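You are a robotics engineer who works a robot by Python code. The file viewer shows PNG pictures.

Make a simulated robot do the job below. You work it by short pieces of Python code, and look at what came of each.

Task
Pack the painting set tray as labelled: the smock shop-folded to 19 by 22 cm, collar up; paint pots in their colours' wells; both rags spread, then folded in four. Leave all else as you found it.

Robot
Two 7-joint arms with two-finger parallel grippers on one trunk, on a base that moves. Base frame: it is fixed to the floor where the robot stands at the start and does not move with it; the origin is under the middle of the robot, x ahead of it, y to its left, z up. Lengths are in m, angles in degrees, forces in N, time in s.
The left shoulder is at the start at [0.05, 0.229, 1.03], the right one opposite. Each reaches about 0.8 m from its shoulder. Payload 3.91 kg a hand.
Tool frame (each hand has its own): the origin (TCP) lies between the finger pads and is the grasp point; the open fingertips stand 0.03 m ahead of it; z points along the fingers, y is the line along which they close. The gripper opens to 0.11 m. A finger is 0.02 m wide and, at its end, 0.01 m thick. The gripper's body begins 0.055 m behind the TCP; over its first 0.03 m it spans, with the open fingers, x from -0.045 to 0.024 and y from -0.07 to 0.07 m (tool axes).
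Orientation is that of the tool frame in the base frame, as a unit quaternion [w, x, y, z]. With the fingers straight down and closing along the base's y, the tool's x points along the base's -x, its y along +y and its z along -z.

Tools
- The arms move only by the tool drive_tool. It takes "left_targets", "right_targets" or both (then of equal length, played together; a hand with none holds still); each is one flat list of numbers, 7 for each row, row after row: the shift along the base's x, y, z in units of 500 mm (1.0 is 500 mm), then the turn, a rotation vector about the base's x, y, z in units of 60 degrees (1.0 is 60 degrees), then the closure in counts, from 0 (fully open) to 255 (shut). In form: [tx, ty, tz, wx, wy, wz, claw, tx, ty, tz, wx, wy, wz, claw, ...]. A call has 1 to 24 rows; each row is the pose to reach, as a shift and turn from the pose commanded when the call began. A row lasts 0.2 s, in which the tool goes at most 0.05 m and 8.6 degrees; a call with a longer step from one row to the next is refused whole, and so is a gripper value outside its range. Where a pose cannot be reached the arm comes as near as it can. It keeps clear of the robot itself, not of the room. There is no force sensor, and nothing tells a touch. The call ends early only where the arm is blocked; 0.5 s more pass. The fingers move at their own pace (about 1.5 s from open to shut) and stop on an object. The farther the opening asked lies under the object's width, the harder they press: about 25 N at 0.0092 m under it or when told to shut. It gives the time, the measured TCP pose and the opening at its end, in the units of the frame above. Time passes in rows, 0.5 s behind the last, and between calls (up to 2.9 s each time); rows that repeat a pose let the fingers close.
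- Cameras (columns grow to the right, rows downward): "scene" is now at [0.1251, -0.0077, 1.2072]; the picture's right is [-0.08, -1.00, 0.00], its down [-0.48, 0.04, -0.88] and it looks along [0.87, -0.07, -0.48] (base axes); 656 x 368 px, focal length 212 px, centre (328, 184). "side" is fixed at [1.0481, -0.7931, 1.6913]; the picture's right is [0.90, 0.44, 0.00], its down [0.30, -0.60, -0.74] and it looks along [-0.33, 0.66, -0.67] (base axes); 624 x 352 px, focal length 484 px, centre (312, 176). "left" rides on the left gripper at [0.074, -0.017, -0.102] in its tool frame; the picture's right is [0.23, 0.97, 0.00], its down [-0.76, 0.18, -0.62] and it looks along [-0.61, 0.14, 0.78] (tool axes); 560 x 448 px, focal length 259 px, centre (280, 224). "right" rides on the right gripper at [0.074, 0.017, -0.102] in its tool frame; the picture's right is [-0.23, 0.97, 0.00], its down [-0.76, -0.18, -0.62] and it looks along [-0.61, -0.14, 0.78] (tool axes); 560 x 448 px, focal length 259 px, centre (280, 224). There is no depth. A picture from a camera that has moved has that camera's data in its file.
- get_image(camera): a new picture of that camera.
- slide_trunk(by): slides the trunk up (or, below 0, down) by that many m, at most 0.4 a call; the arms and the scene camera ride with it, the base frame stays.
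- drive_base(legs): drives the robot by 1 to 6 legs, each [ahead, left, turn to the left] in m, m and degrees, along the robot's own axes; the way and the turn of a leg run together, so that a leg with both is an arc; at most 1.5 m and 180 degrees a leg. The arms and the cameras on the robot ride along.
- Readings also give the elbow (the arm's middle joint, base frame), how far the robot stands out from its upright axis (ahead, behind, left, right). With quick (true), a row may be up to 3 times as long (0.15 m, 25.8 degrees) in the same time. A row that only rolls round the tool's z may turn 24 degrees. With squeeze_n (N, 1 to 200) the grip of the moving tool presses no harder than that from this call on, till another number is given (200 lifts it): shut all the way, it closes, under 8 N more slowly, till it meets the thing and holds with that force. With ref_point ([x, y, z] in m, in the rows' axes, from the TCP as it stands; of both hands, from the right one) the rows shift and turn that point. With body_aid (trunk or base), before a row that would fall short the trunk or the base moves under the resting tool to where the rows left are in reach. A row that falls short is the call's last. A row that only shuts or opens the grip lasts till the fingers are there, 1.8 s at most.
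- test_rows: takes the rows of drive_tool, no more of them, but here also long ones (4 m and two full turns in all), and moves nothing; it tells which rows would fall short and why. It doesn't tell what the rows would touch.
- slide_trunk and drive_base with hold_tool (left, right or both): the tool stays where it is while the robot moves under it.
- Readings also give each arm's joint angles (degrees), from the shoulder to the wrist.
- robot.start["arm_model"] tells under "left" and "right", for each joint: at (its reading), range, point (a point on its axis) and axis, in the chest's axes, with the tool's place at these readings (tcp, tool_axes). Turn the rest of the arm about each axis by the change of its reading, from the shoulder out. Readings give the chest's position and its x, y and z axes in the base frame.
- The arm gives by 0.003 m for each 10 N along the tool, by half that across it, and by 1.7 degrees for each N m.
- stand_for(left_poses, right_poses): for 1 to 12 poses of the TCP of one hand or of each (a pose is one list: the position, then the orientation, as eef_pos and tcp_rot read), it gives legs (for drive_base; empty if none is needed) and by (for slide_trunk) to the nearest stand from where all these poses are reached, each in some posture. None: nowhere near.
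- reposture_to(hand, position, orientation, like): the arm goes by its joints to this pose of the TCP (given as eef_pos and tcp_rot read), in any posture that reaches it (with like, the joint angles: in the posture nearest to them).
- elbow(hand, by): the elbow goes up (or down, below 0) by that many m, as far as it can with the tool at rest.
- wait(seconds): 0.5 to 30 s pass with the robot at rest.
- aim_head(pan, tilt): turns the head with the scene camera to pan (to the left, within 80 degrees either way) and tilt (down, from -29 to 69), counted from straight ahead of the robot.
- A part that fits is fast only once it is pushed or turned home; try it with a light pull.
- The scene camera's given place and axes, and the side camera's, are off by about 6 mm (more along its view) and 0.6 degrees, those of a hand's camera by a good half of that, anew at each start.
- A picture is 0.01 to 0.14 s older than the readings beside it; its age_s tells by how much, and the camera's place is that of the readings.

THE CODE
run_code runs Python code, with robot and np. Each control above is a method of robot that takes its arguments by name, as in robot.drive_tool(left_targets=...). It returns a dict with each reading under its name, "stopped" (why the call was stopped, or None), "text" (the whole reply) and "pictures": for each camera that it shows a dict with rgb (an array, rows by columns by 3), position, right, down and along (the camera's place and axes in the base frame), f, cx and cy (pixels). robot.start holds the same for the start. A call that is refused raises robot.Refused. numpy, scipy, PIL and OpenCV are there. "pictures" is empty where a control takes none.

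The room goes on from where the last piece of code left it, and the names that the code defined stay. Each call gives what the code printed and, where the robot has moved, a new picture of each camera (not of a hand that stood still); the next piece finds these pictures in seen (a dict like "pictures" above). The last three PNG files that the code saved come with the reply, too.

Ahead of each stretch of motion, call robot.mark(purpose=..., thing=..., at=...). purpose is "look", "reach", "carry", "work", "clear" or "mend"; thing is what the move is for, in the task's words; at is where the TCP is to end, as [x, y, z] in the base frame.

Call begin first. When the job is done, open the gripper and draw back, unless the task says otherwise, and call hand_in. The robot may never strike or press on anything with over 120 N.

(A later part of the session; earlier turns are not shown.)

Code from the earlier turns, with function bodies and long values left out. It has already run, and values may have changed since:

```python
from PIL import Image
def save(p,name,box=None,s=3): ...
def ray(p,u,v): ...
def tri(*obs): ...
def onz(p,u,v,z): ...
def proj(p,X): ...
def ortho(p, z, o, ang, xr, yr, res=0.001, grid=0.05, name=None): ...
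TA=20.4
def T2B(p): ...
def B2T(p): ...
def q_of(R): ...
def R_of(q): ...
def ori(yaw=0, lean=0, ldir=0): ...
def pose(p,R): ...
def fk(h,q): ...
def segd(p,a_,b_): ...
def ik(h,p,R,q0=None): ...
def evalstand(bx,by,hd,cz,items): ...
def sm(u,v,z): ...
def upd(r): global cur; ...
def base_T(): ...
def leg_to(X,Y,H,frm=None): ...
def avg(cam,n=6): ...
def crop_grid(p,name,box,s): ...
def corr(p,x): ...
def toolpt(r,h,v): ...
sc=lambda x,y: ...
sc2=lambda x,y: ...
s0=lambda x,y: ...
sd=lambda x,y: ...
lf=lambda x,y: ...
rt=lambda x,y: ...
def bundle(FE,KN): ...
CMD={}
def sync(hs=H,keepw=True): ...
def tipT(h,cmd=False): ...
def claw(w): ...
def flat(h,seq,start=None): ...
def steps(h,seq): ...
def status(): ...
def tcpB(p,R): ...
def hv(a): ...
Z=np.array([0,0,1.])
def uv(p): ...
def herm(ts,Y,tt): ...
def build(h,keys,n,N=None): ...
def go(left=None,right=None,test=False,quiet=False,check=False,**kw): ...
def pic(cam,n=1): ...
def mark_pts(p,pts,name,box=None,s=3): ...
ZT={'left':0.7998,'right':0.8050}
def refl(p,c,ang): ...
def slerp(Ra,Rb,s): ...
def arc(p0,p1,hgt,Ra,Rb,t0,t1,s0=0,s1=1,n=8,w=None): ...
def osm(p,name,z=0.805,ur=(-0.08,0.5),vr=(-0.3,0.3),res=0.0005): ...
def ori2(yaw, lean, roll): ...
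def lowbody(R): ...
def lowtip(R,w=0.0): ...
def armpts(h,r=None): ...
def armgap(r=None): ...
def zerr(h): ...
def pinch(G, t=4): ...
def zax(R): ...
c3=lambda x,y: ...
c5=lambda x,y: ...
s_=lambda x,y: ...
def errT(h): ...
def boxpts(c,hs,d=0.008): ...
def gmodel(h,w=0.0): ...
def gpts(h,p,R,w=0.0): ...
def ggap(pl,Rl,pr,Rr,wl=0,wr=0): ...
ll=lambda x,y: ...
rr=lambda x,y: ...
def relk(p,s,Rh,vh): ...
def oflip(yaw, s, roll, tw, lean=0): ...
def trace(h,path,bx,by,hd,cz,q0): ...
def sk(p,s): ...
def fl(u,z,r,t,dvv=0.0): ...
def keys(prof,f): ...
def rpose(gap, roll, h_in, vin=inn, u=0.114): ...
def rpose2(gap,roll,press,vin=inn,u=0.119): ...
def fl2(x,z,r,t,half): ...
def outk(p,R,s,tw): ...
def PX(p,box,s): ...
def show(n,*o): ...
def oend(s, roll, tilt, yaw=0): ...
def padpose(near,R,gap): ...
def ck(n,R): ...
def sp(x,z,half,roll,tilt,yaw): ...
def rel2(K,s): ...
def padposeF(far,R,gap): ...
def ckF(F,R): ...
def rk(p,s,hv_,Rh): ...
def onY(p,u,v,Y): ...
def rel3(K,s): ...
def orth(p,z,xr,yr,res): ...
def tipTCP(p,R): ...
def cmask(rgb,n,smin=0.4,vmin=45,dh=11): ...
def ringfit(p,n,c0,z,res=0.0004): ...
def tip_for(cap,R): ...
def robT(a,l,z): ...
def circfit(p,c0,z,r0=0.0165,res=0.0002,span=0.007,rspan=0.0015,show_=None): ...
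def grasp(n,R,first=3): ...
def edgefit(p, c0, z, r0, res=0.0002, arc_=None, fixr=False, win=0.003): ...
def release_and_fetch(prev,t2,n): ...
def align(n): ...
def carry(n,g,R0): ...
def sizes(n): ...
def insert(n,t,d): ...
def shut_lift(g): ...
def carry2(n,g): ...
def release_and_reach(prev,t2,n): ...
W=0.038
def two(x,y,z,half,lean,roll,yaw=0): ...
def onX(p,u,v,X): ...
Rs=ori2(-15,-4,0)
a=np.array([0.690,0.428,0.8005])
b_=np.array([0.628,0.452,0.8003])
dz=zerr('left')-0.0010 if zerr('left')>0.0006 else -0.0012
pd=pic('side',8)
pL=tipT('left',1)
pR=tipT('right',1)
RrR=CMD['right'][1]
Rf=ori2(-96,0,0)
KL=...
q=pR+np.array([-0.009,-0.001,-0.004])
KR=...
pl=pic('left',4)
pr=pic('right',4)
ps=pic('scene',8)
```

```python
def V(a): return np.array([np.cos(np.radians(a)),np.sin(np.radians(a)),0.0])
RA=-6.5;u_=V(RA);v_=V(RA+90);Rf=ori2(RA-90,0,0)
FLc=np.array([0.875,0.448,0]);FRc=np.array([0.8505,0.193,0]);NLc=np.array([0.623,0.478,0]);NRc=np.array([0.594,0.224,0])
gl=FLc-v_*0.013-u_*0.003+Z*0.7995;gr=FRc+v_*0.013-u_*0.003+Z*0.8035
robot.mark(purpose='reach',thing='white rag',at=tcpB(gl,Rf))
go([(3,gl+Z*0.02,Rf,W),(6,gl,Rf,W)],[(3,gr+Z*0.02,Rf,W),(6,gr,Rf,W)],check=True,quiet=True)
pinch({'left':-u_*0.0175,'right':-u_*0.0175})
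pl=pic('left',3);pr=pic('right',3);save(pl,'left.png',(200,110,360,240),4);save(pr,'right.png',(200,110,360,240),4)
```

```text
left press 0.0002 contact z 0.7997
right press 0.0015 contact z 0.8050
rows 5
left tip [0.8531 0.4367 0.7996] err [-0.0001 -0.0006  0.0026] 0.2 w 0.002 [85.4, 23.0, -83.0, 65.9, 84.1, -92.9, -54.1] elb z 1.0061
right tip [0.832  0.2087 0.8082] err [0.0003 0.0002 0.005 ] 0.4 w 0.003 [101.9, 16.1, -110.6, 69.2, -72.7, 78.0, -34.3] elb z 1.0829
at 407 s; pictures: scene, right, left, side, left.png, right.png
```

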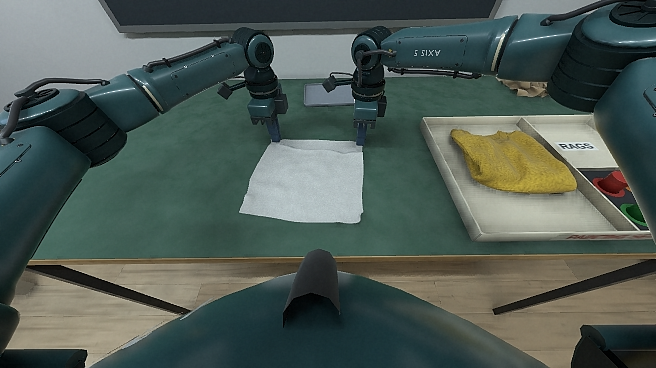

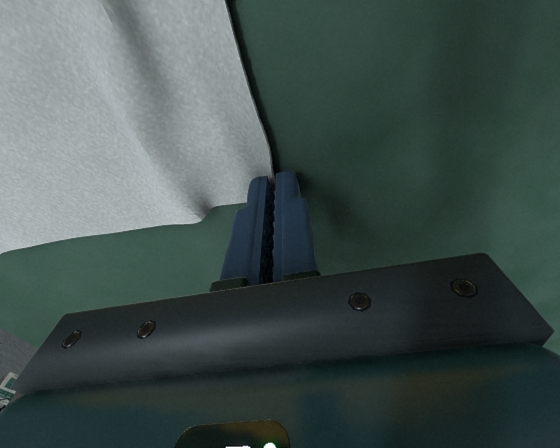

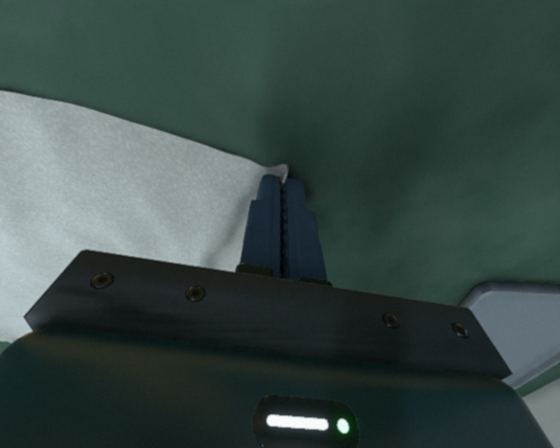

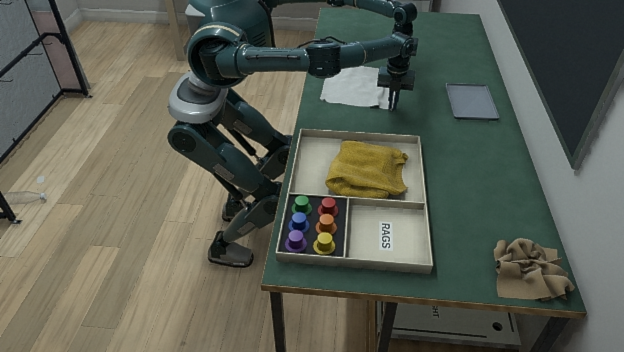

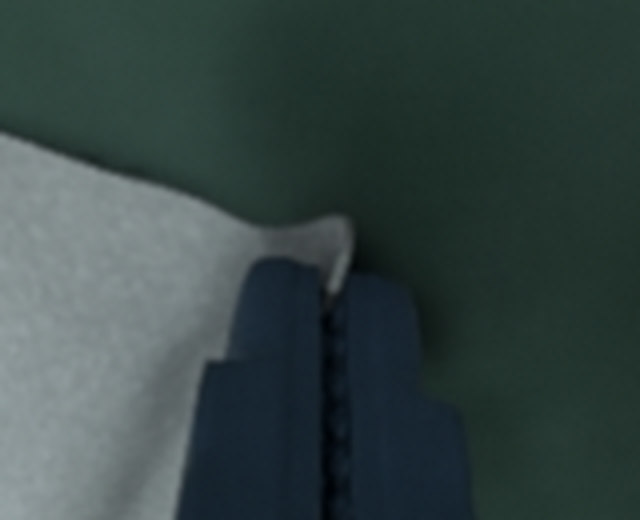

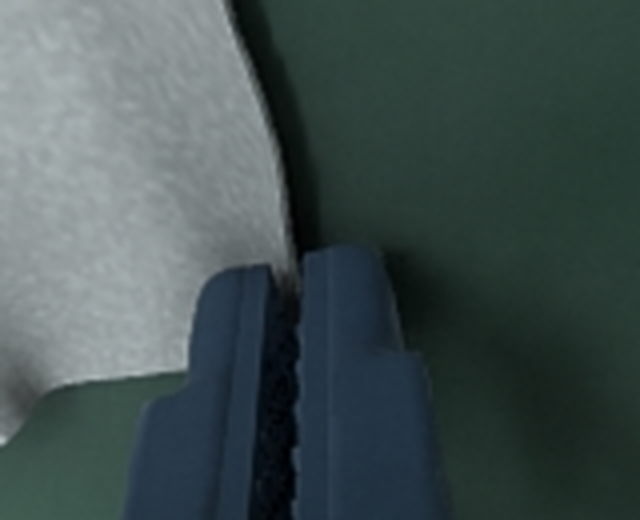

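```python
pL=tipT('left');pR=tipT('right');Re=ori2(RA-90,0,18)
eL=NLc-v_*0.013+u_*0.018+Z*0.811;eR=NRc+v_*0.013+u_*0.018+Z*0.815
print(np.linalg.norm(pL-pR),np.linalg.norm(eL-eR))
KL=arc(pL,eL,0.088,Rf,Re,0,14,n=8,w=0.0);KR=arc(pR,eR,0.088,Rf,Re,0,14,n=8,w=0.0)
robot.mark(purpose='work',thing='white rag',at=tcpB(eL,Re))
go(KL,KR,check=True)
pl=pic('left',4);pr=pic('right',4);ps=pic('scene',8);pd=pic('side',8)
ortho(pl,0.803,(0,0),TA,(0.56,0.80),(0.15,0.54),0.0004,0.05,'ol.png');ortho(pr,0.806,(0,0),TA,(0.56,0.80),(0.15,0.54),0.0004,0.05,'or.png');ortho(ps,0.803,(0,0),TA,(0.56,0.80),(0.15,0.54),0.0004,0.05,'os.png')
```

```text
0.229195254115542 0.22968498532525286
rows 14
left tip [0.6385 0.4624 0.8121] err [-0.001  -0.0006  0.0011] 0.1 w 0.002 [82.4, 55.4, -83.0, 139.3, 70.3, -89.5, -13.5] elb z 1.0021
right tip [0.6128 0.2353 0.8152] err [-0.0005  0.0003  0.0002] 0.3 w 0.0018 [120.8, 18.4, -116.3, 132.6, -95.1, 67.2, 28.7] elb z 1.171
at 410 s; pictures: scene, right, left, side, ol.png, or.png, os.png
```

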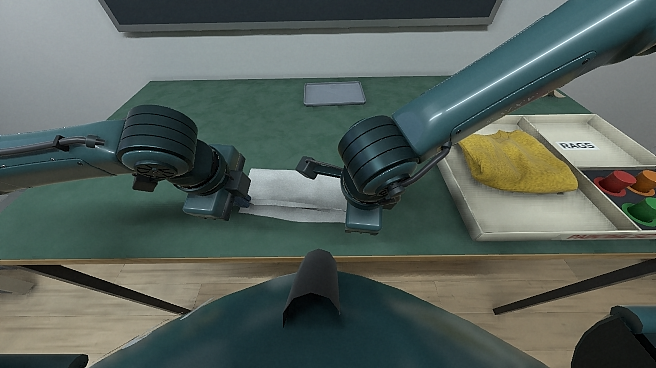

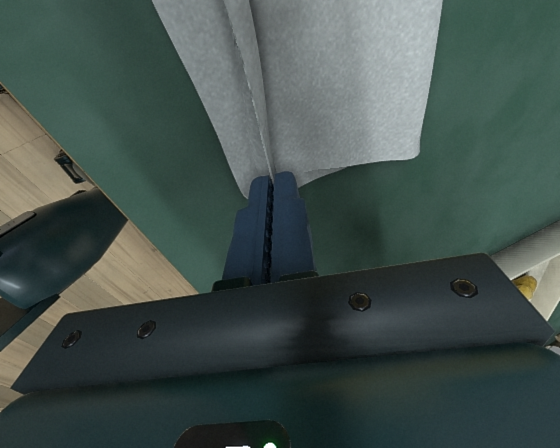

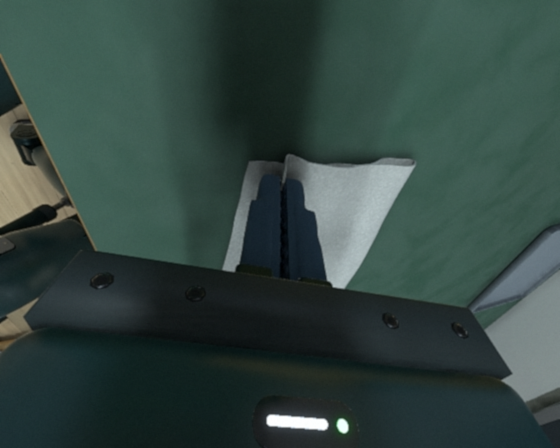

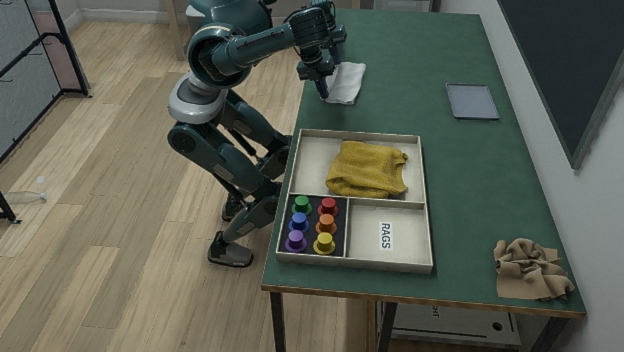

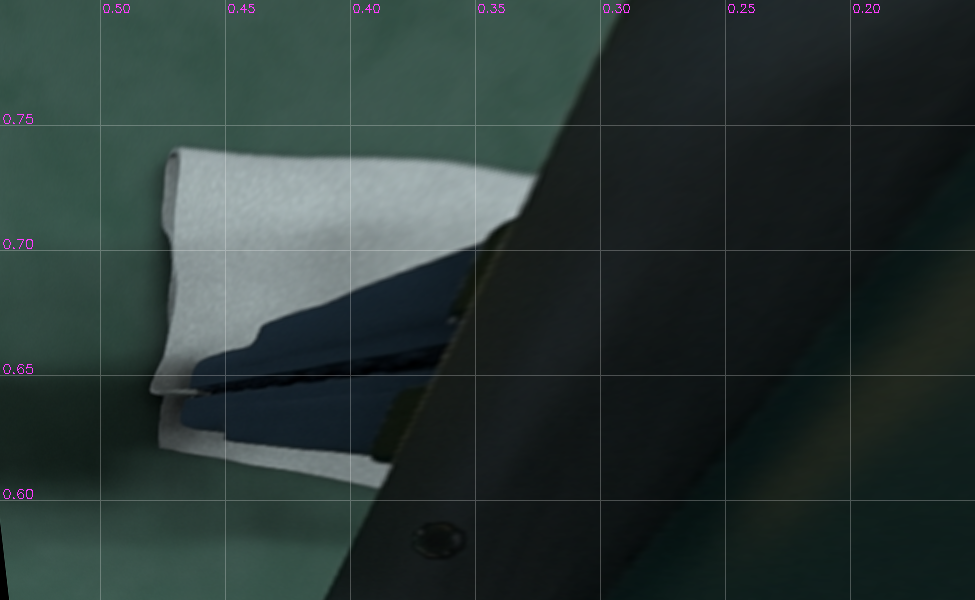

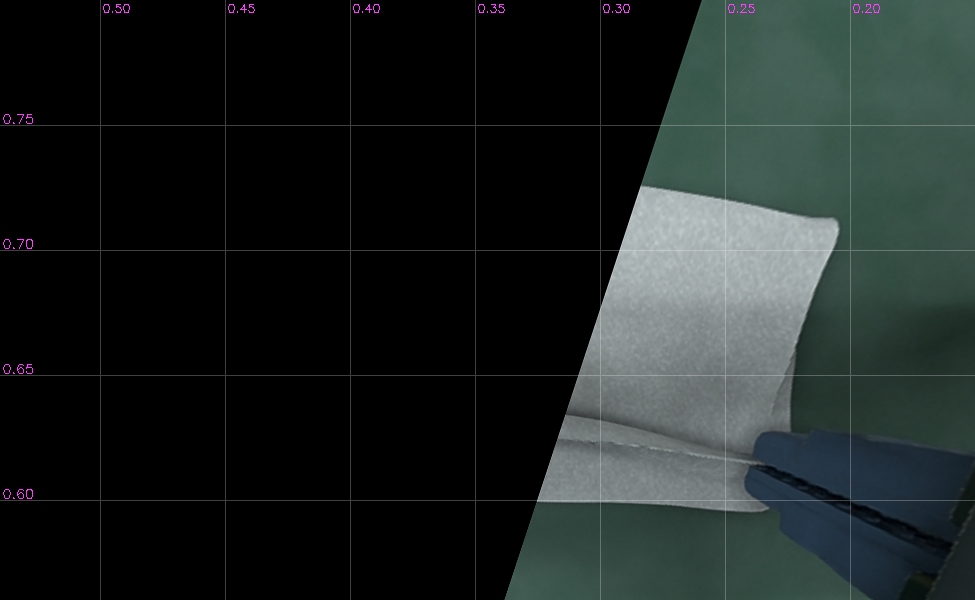

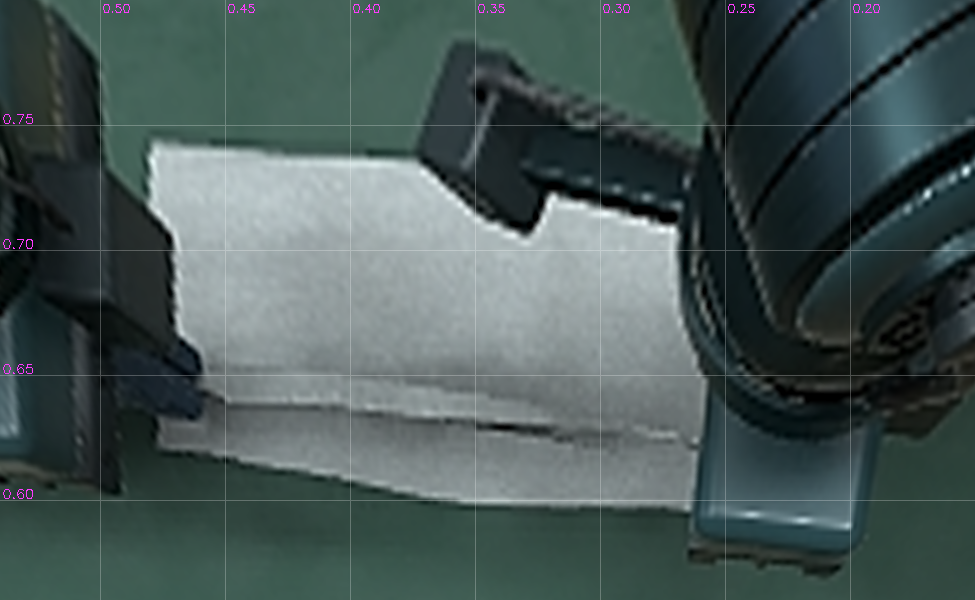

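```python
def relf(p,R):
    p=p-u_*0.003
    return [(1,p,R,0.0),(3,p-u_*0.011+Z*0.002,R,0.022),(5,p-u_*0.026+Z*0.006,R,0.026)]
Rq=ori2(-4,0,0)
KL=relf(eL,Re)+[(8,eL-u_*0.015+Z*0.05,ori2(RA-80,0,8),0.03),(16,np.array([0.682,0.476,0.872]),Rq,W)]
KR=relf(eR,Re)+[(8,eR-u_*0.012+Z*0.05,ori2(RA-82,0,8),0.03),(16,np.array([0.70,0.0,0.95]),ori2(-15,4,0),W)]
robot.mark(purpose='clear',thing='white rag',at=tcpB(KL[-1][1],Rq))
go(KL,KR,check=True)
pl=pic('left',4);ps=pic('scene',8);pd=pic('side',8)
ortho(pl,0.803,(0,0),TA,(0.56,0.80),(0.15,0.54),0.0004,0.05,'ol.png');ortho(ps,0.803,(0,0),TA,(0.56,0.80),(0.15,0.54),0.0004,0.05,'os.png');save(pd,'side.png',(310,50,380,115),12)
```

```text
rows 26 left hand would fall short: row 7 (row 7: joint 4 at its end (1 is at the shoulder); short by 0.007 m and 0.0 degrees; another posture of the arm reaches the last pose; with body_aid the robot looks for a place from which the rows are in reach)
Traceback (most recent call last):
  File "code153", line 8, in <module>
    go(KL,KR,check=True)
    ~~^^^^^^^^^^^^^^^^^^
  File "code12", line 33, in go
    if bad: raise ValueError('out of reach; nothing moved')
            ^^^^^^^^^^^^^^^^^^^^^^^^^^^^^^^^^^^^^^^^^^^^^^^
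ValueError: out of reach; nothing moved
at 410 s; pictures: scene, side
```

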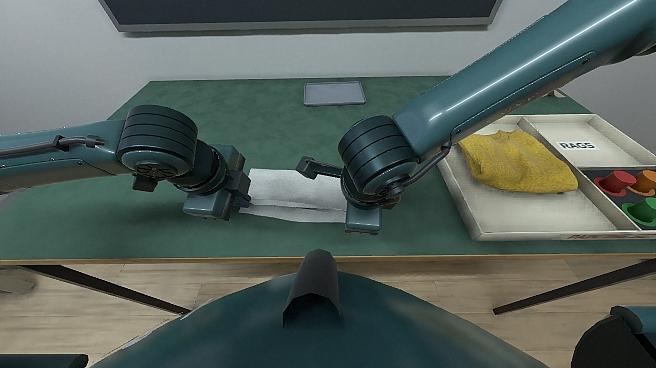

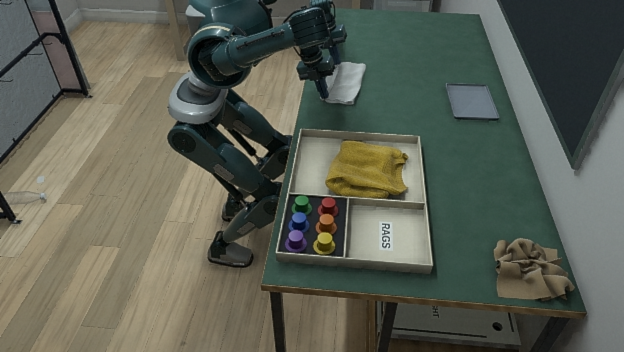

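```python
def relf(p,R):
    p=p-u_*0.003
    return [(1,p,ori2(RA-90,0,16),0.0),(3,p-u_*0.011+Z*0.001,ori2(RA-90,0,11),0.022),(5,p-u_*0.026+Z*0.003,ori2(RA-90,0,5),0.026)]
KL=relf(eL,Re)+[(8,eL-u_*0.012+Z*0.05,ori2(RA-75,0,2),0.03),(16,np.array([0.682,0.476,0.872]),Rq,W)]
KR=relf(eR,Re)+[(8,eR-u_*0.010+Z*0.05,ori2(RA-77,0,2),0.03),(16,np.array([0.70,0.0,0.95]),ori2(-15,4,0),W)]
go(KL,KR,check=True)
pl=pic('left',4);ps=pic('scene',8);pd=pic('side',8)
ortho(pl,0.803,(0,0),TA,(0.56,0.80),(0.15,0.54),0.0004,0.05,'ol.png');ortho(ps,0.803,(0,0),TA,(0.56,0.80),(0.15,0.54),0.0004,0.05,'os.png');save(pd,'side.png',(310,50,380,115),12)
```

```text
rows 24
left tip [0.6817 0.4759 0.8724] err [-0.0003 -0.0002  0.0004] 0.3 w 0.0377 [92.6, 48.1, -80.6, 114.4, 96.4, -99.8, 63.3] elb z 1.04
right tip [ 0.6997 -0.0004  0.9501] err [-0.0003 -0.0005  0.0001] 0.4 w 0.038 [121.3, 61.4, -101.7, 108.0, -74.4, 98.5, -119.0] elb z 1.109
at 416 s; pictures: scene, right, left, side, ol.png, os.png, side.png
```

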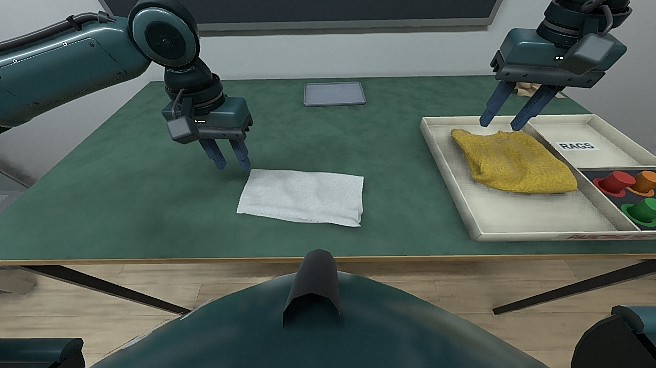

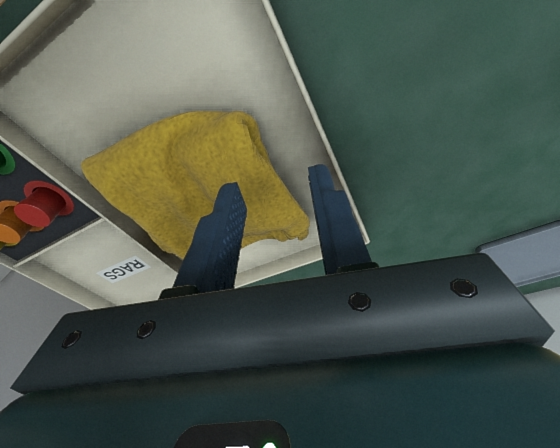

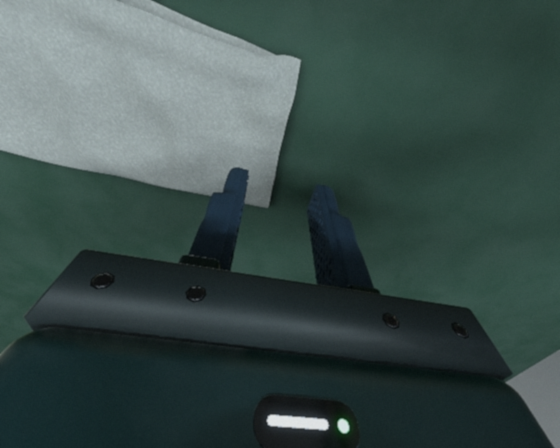

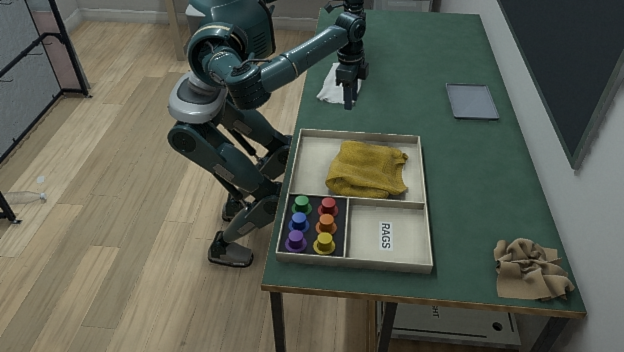

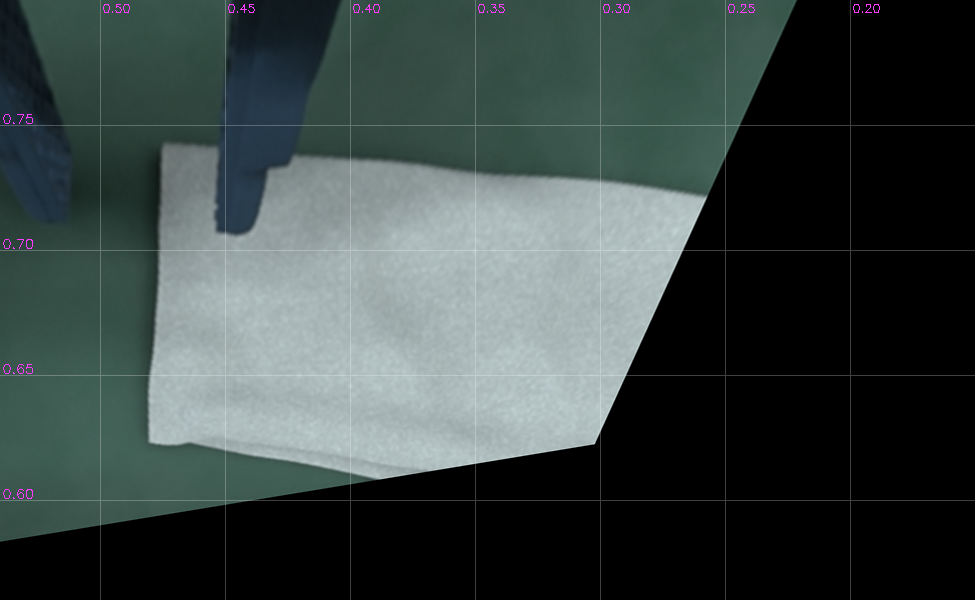

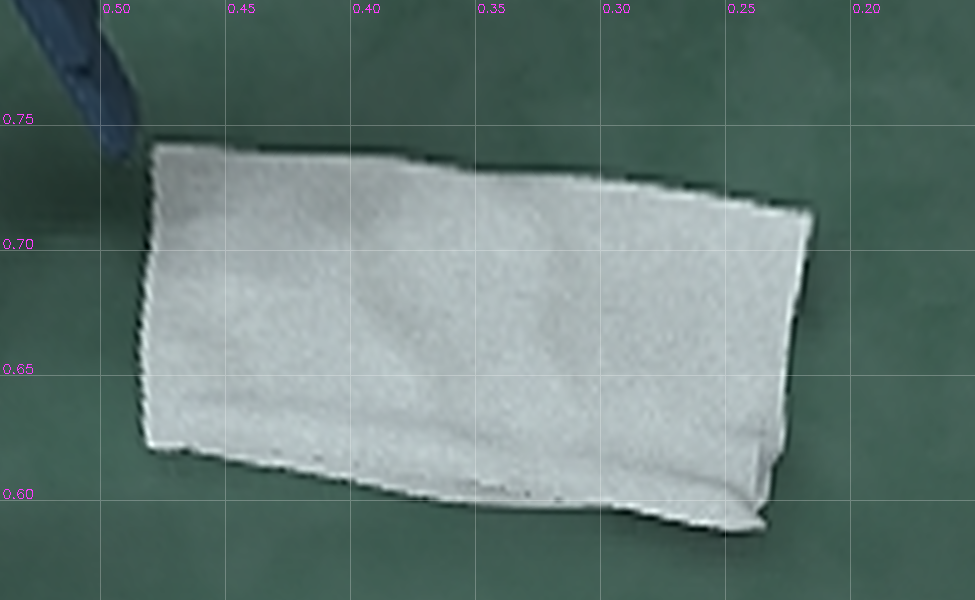

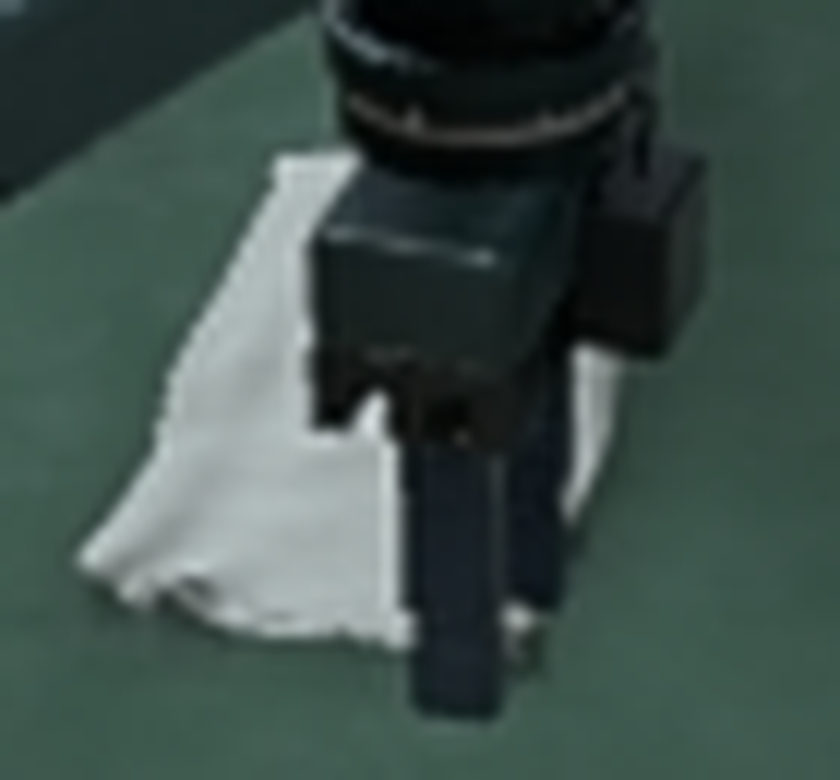

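```python
status()
```

```text
left tip [0.6817 0.4759 0.8724] err [-0.0003 -0.0002  0.0004] 0.3 w 0.0377 [92.6, 48.1, -80.6, 114.4, 96.4, -99.8, 63.3] elb z 1.04
right tip [ 0.6997 -0.0004  0.9501] err [-0.0003 -0.0005  0.0001] 0.4 w 0.038 [121.3, 61.4, -101.7, 108.0, -74.4, 98.5, -119.0] elb z 1.109
at 416 s; pictures: none, as the robot has not moved
```

```python
pl=pic('left',3);ps=pic('scene',3);pd=pic('side',3)
save(pl,'a.png',None,2)
ortho(ps,0.803,(0,0),TA,(0.5,1.25),(-0.55,0.7),0.001,0.05,'b.png')
ortho(pl,0.803,(0,0),TA,(0.55,0.85),(0.15,0.55),0.0005,0.05,'c.png')
print(u_,v_)
```

```text
[ 0.9936 -0.1132  0.    ] [0.1132 0.9936 0.    ]
at 416 s; pictures: a.png, b.png, c.png
```

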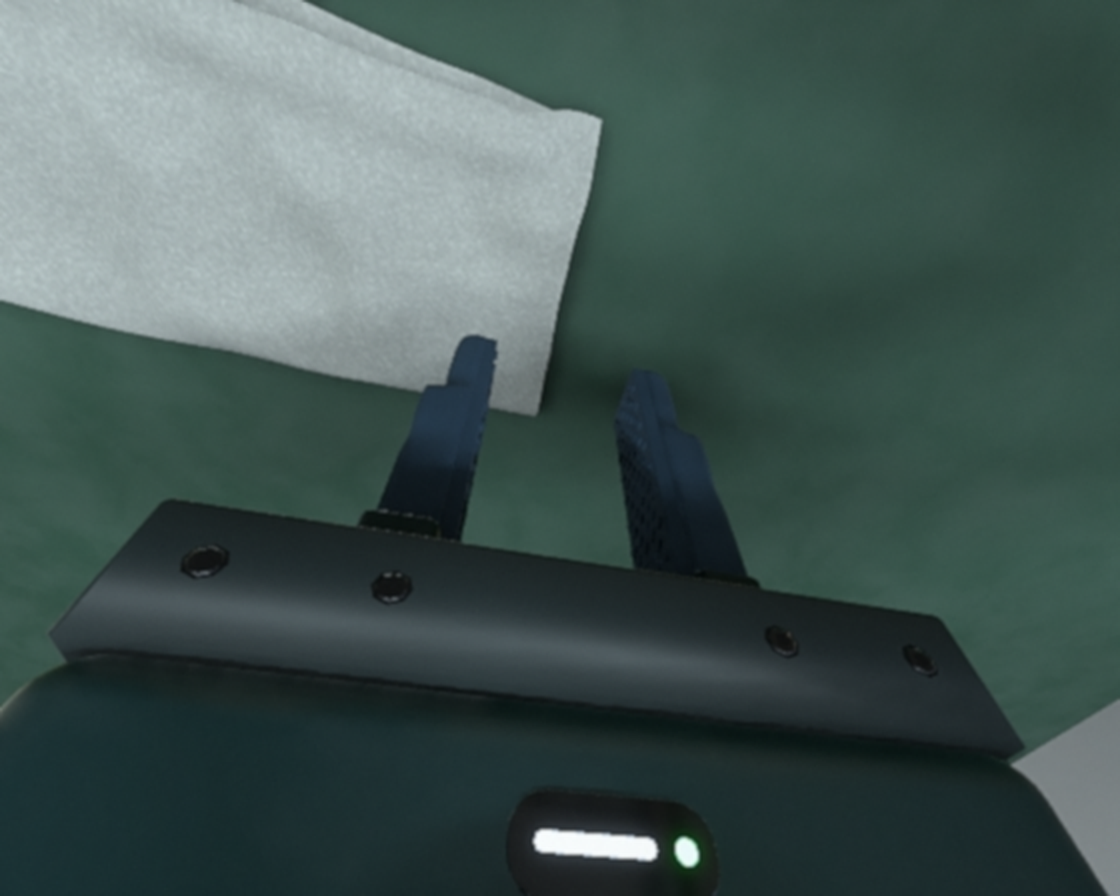

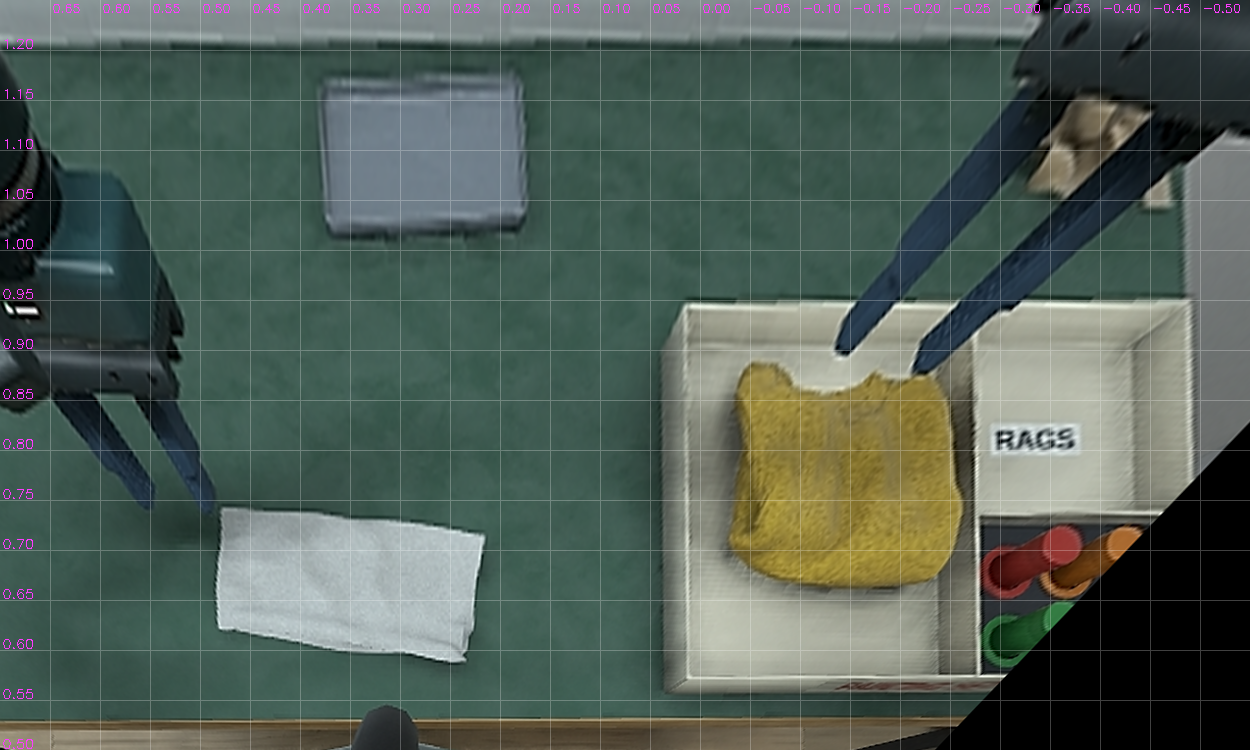

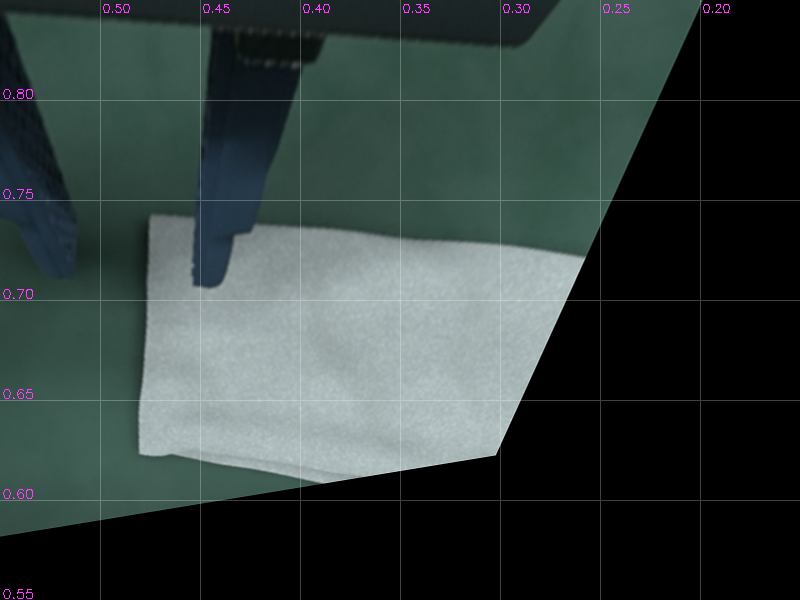

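```python
print(ZT)
pq=np.array([0.682,0.476,0.7985])
robot.mark(purpose='reach',thing='white rag',at=tcpB(pq,Rq))
go([(3,pq+Z*0.012,Rq,W),(5,pq,Rq,W)])
print(zerr('left'))
pinch({'left':-V(-4)[1]*0.0175} if isinstance(V(-4),tuple) else {'left':-np.array([np.sin(np.radians(4)),np.cos(np.radians(4)),0])*0.0175})
save(pic('left',2),'a.png',(140,60,420,300),3)
```

```text
{'left': 0.7998, 'right': 0.805}
rows 5
left tip [0.6814 0.4761 0.8005] err [-0.0005  0.      0.002 ] 0.2 w 0.0375 [85.8, 48.9, -86.1, 115.8, 87.9, -92.0, 62.7] elb z 1.0109
right tip [0.6991 0.0002 0.9503] err [-0.0009  0.0001  0.0003] 0.2 w 0.038 [121.3, 61.3, -101.7, 108.1, -74.4, 98.6, -118.6] elb z 1.109
0.002000000000000113
left press 0.0020 contact z 0.8005
rows 5
left tip [0.681  0.4587 0.8008] err [-0.      0.0001  0.0021] 0.4 w 0.002 [85.7, 46.3, -85.9, 115.7, 87.5, -92.0, 65.3] elb z 1.01
right tip [0.6992 0.0003 0.95  ] err [-0.0008  0.0002 -0.    ] 0.2 w 0.038 [121.3, 61.3, -101.7, 108.2, -74.4, 98.6, -118.6] elb z 1.1079
at 418 s; pictures: scene, left, side, a.png
```

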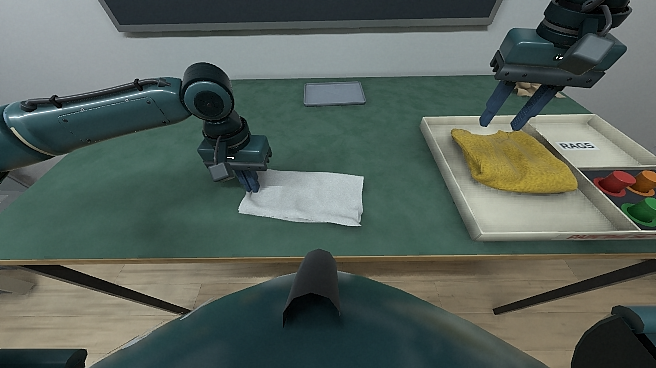

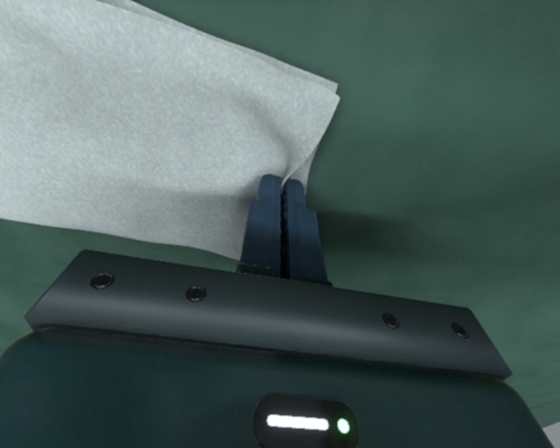

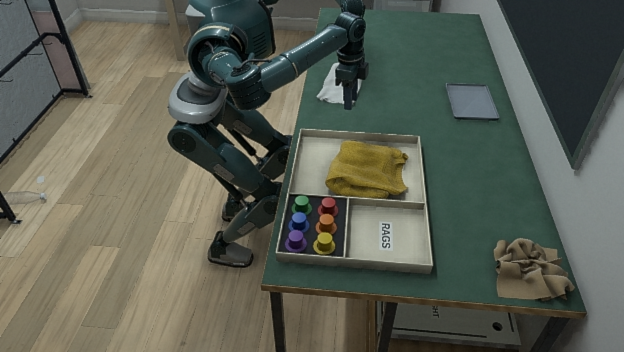

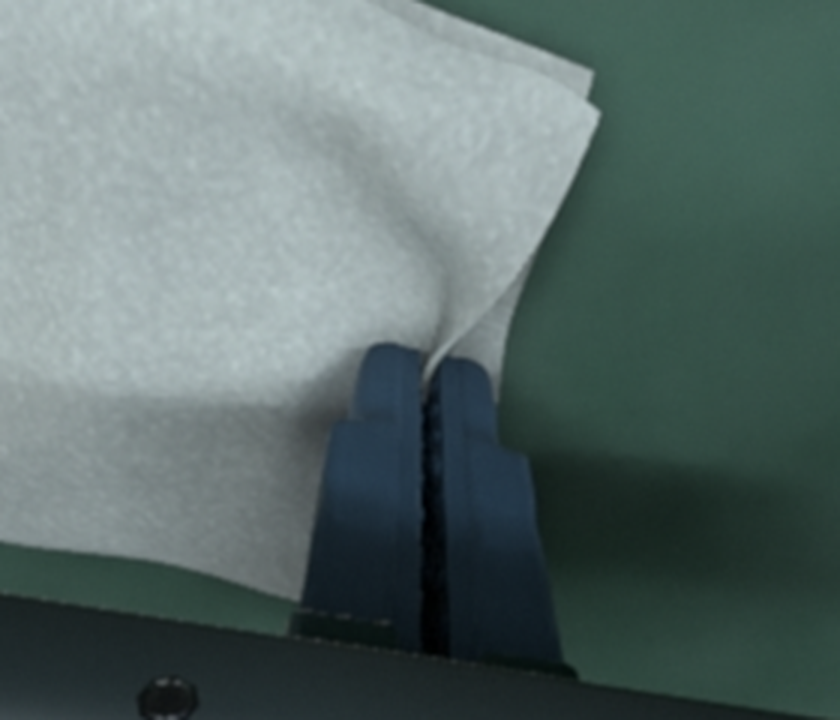

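```python
pl=pic('left',8);ps=pic('scene',8)
def enh(p,name,box,s,lo=None,hi=None):
    im=np.asarray(p['rgb']).astype(np.float32)[box[1]:box[3],box[0]:box[2]]
    lo=np.percentile(im,1) if lo is None else lo;hi=np.percentile(im,99.5) if hi is None else hi
    im=np.clip((im-lo)/(hi-lo),0,1)**0.7*255
    Image.fromarray(im.astype(np.uint8)).resize((im.shape[1]*s,im.shape[0]*s),Image.BICUBIC).save(name)
enh(pl,'a.png',(240,120,350,240),8)
enh(ps,'b.png',(220,155,300,225),11)
ortho(pl,0.801,(0,0),TA,(0.6,0.76),(0.38,0.52),0.0002,0.02,'c.png');
```

```text
at 418 s; pictures: a.png, b.png, c.png
```

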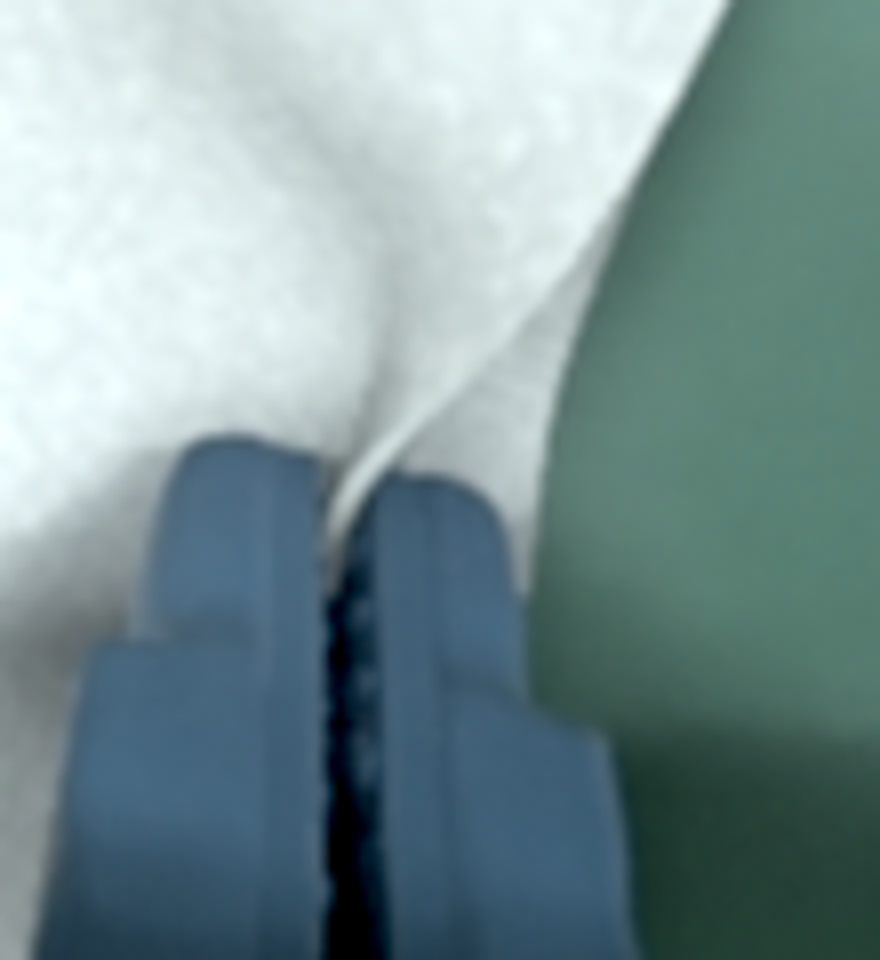

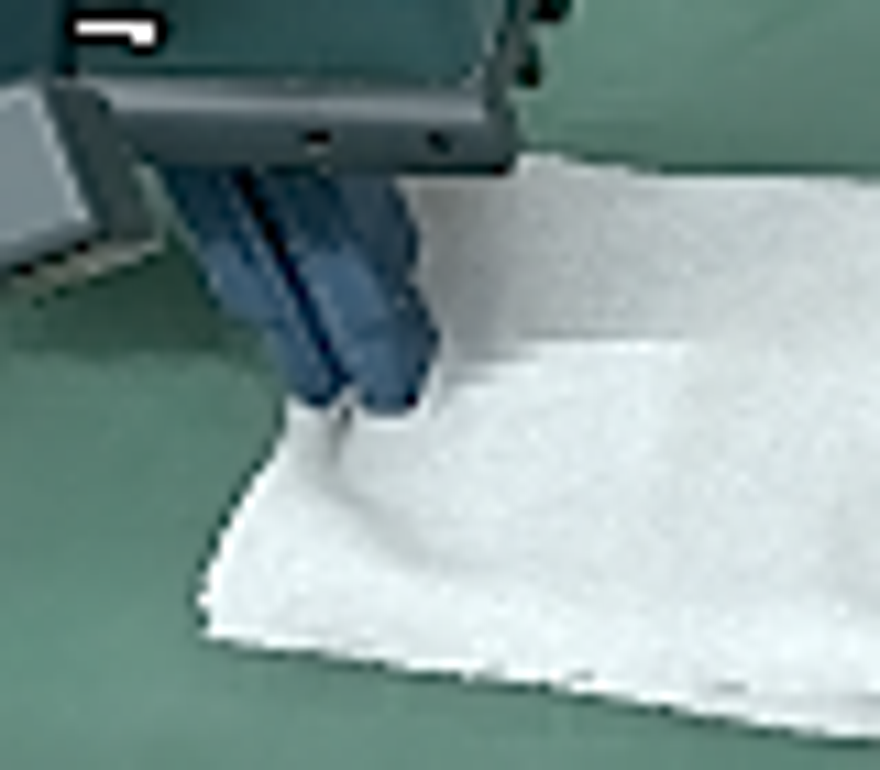

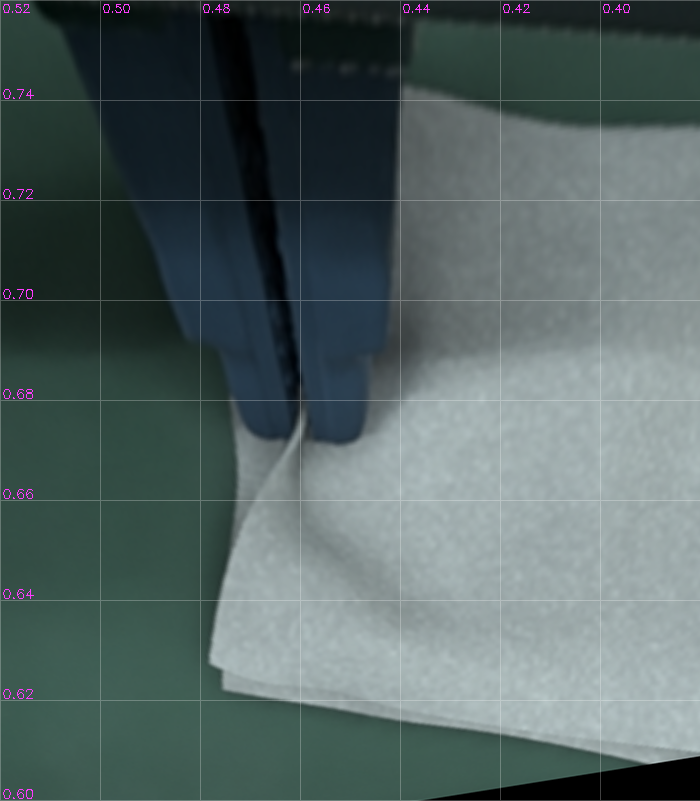

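```python
Rq2=ori2(-4,0,-5)
pq=np.array([0.682,0.4745,0.7985])
robot.mark(purpose='mend',thing='white rag',at=tcpB(pq,Rq2))
p=tipT('left',1)
go([(1,p+Z*0.0015,None,0.004),(4,pq+Z*0.0035,Rq2,W),(5,pq+Z*0.002,Rq2,W),(6,pq,Rq2,W)])
print(zerr('left'))
pl=pic('left',4)
enh(pl,'a.png',(200,70,380,250),5)
ortho(pl,0.801,(0,0),TA,(0.6,0.76),(0.38,0.52),0.0002,0.02,'c.png');
```

```text
rows 6
left tip [0.6814 0.4744 0.8006] err [-0.0007 -0.0001  0.0021] 0.3 w 0.0375 [83.9, 51.9, -83.9, 116.1, 89.5, -88.4, 60.0] elb z 1.006
right tip [0.6992 0.0002 0.9502] err [-0.0008  0.0001  0.0002] 0.2 w 0.038 [121.3, 61.3, -101.7, 108.2, -74.4, 98.6, -118.6] elb z 1.109
0.0021141590572477664
at 420 s; pictures: scene, left, side, a.png, c.png
```

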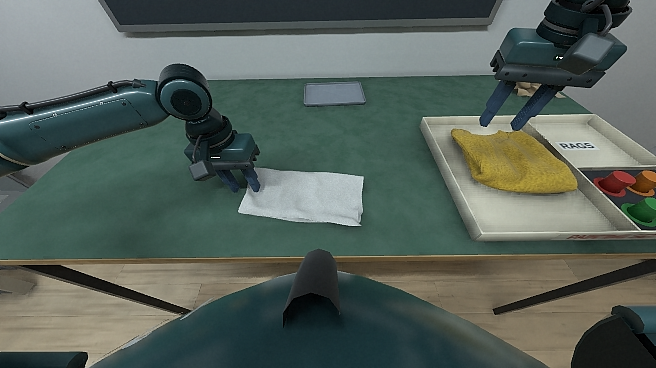

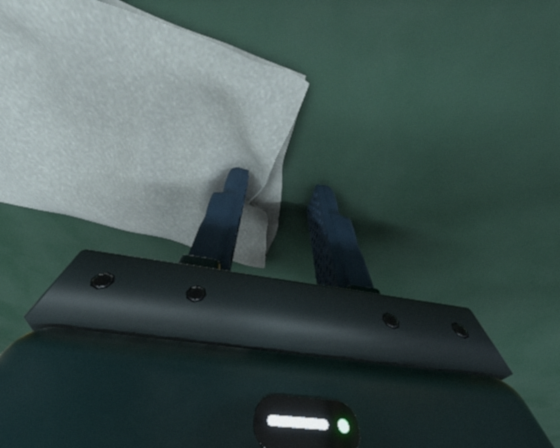

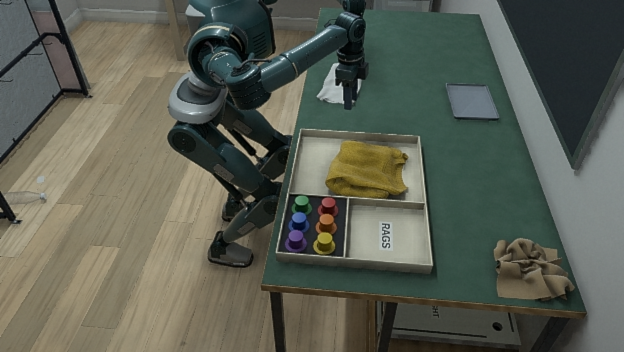

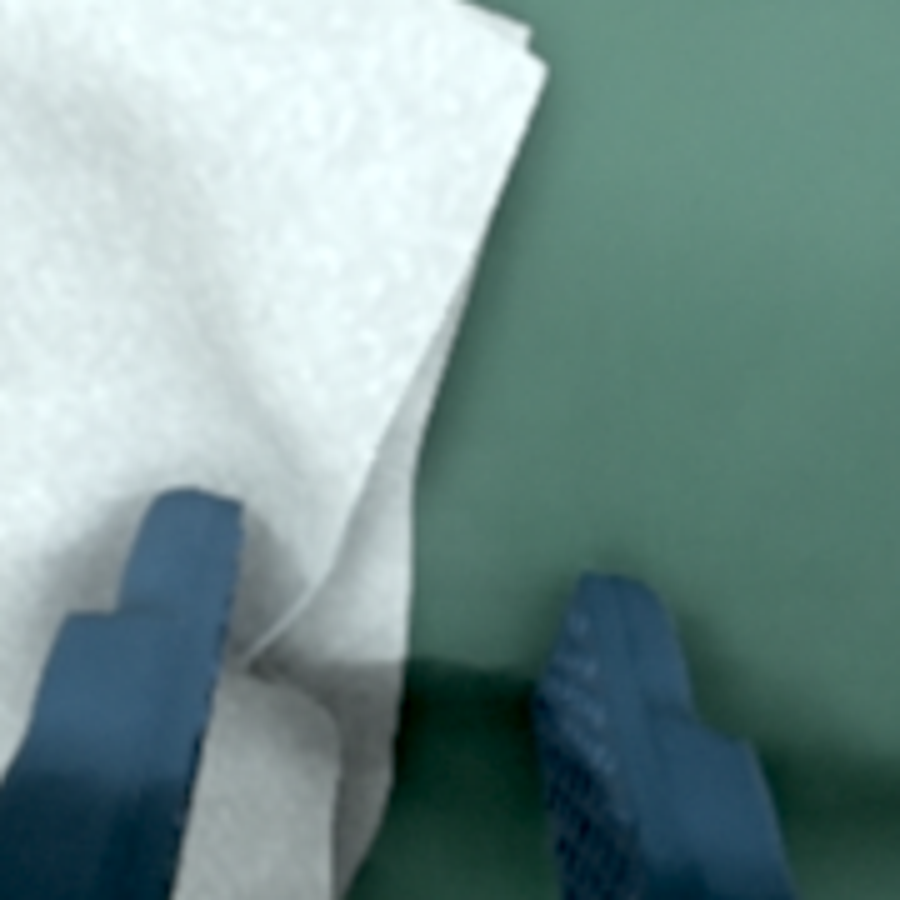

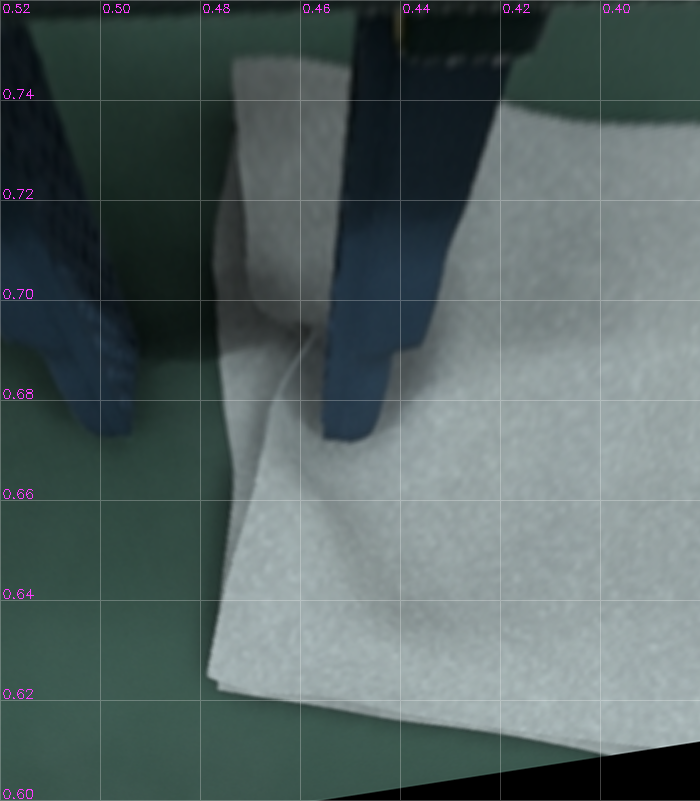

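```python
p=tipT('left',1);sh=-np.array([np.sin(np.radians(4)),np.cos(np.radians(4)),0])*0.0175
robot.mark(purpose='reach',thing='white rag',at=tcpB(p+sh,Rq2))
go([(1,p+sh/3-Z*0.0008,None,W*0.8),(4,p+sh-Z*0.0018,None,0.0),(5,None,None,0.0)])
pl=pic('left',4)
enh(pl,'a.png',(200,70,380,250),5)
ortho(pl,0.801,(0,0),TA,(0.6,0.76),(0.38,0.52),0.0002,0.02,'c.png');
```

```text
rows 5
left tip [0.6808 0.4587 0.8008] err [-0.0002  0.0017  0.0041] 0.4 w 0.005 [83.8, 49.2, -83.8, 115.9, 89.1, -88.5, 62.6] elb z 1.0041
right tip [0.6991 0.0005 0.9502] err [-0.0009  0.0004  0.0002] 0.1 w 0.038 [121.3, 61.3, -101.7, 108.2, -74.4, 98.5, -118.6] elb z 1.1082
at 421 s; pictures: scene, left, side, a.png, c.png
```

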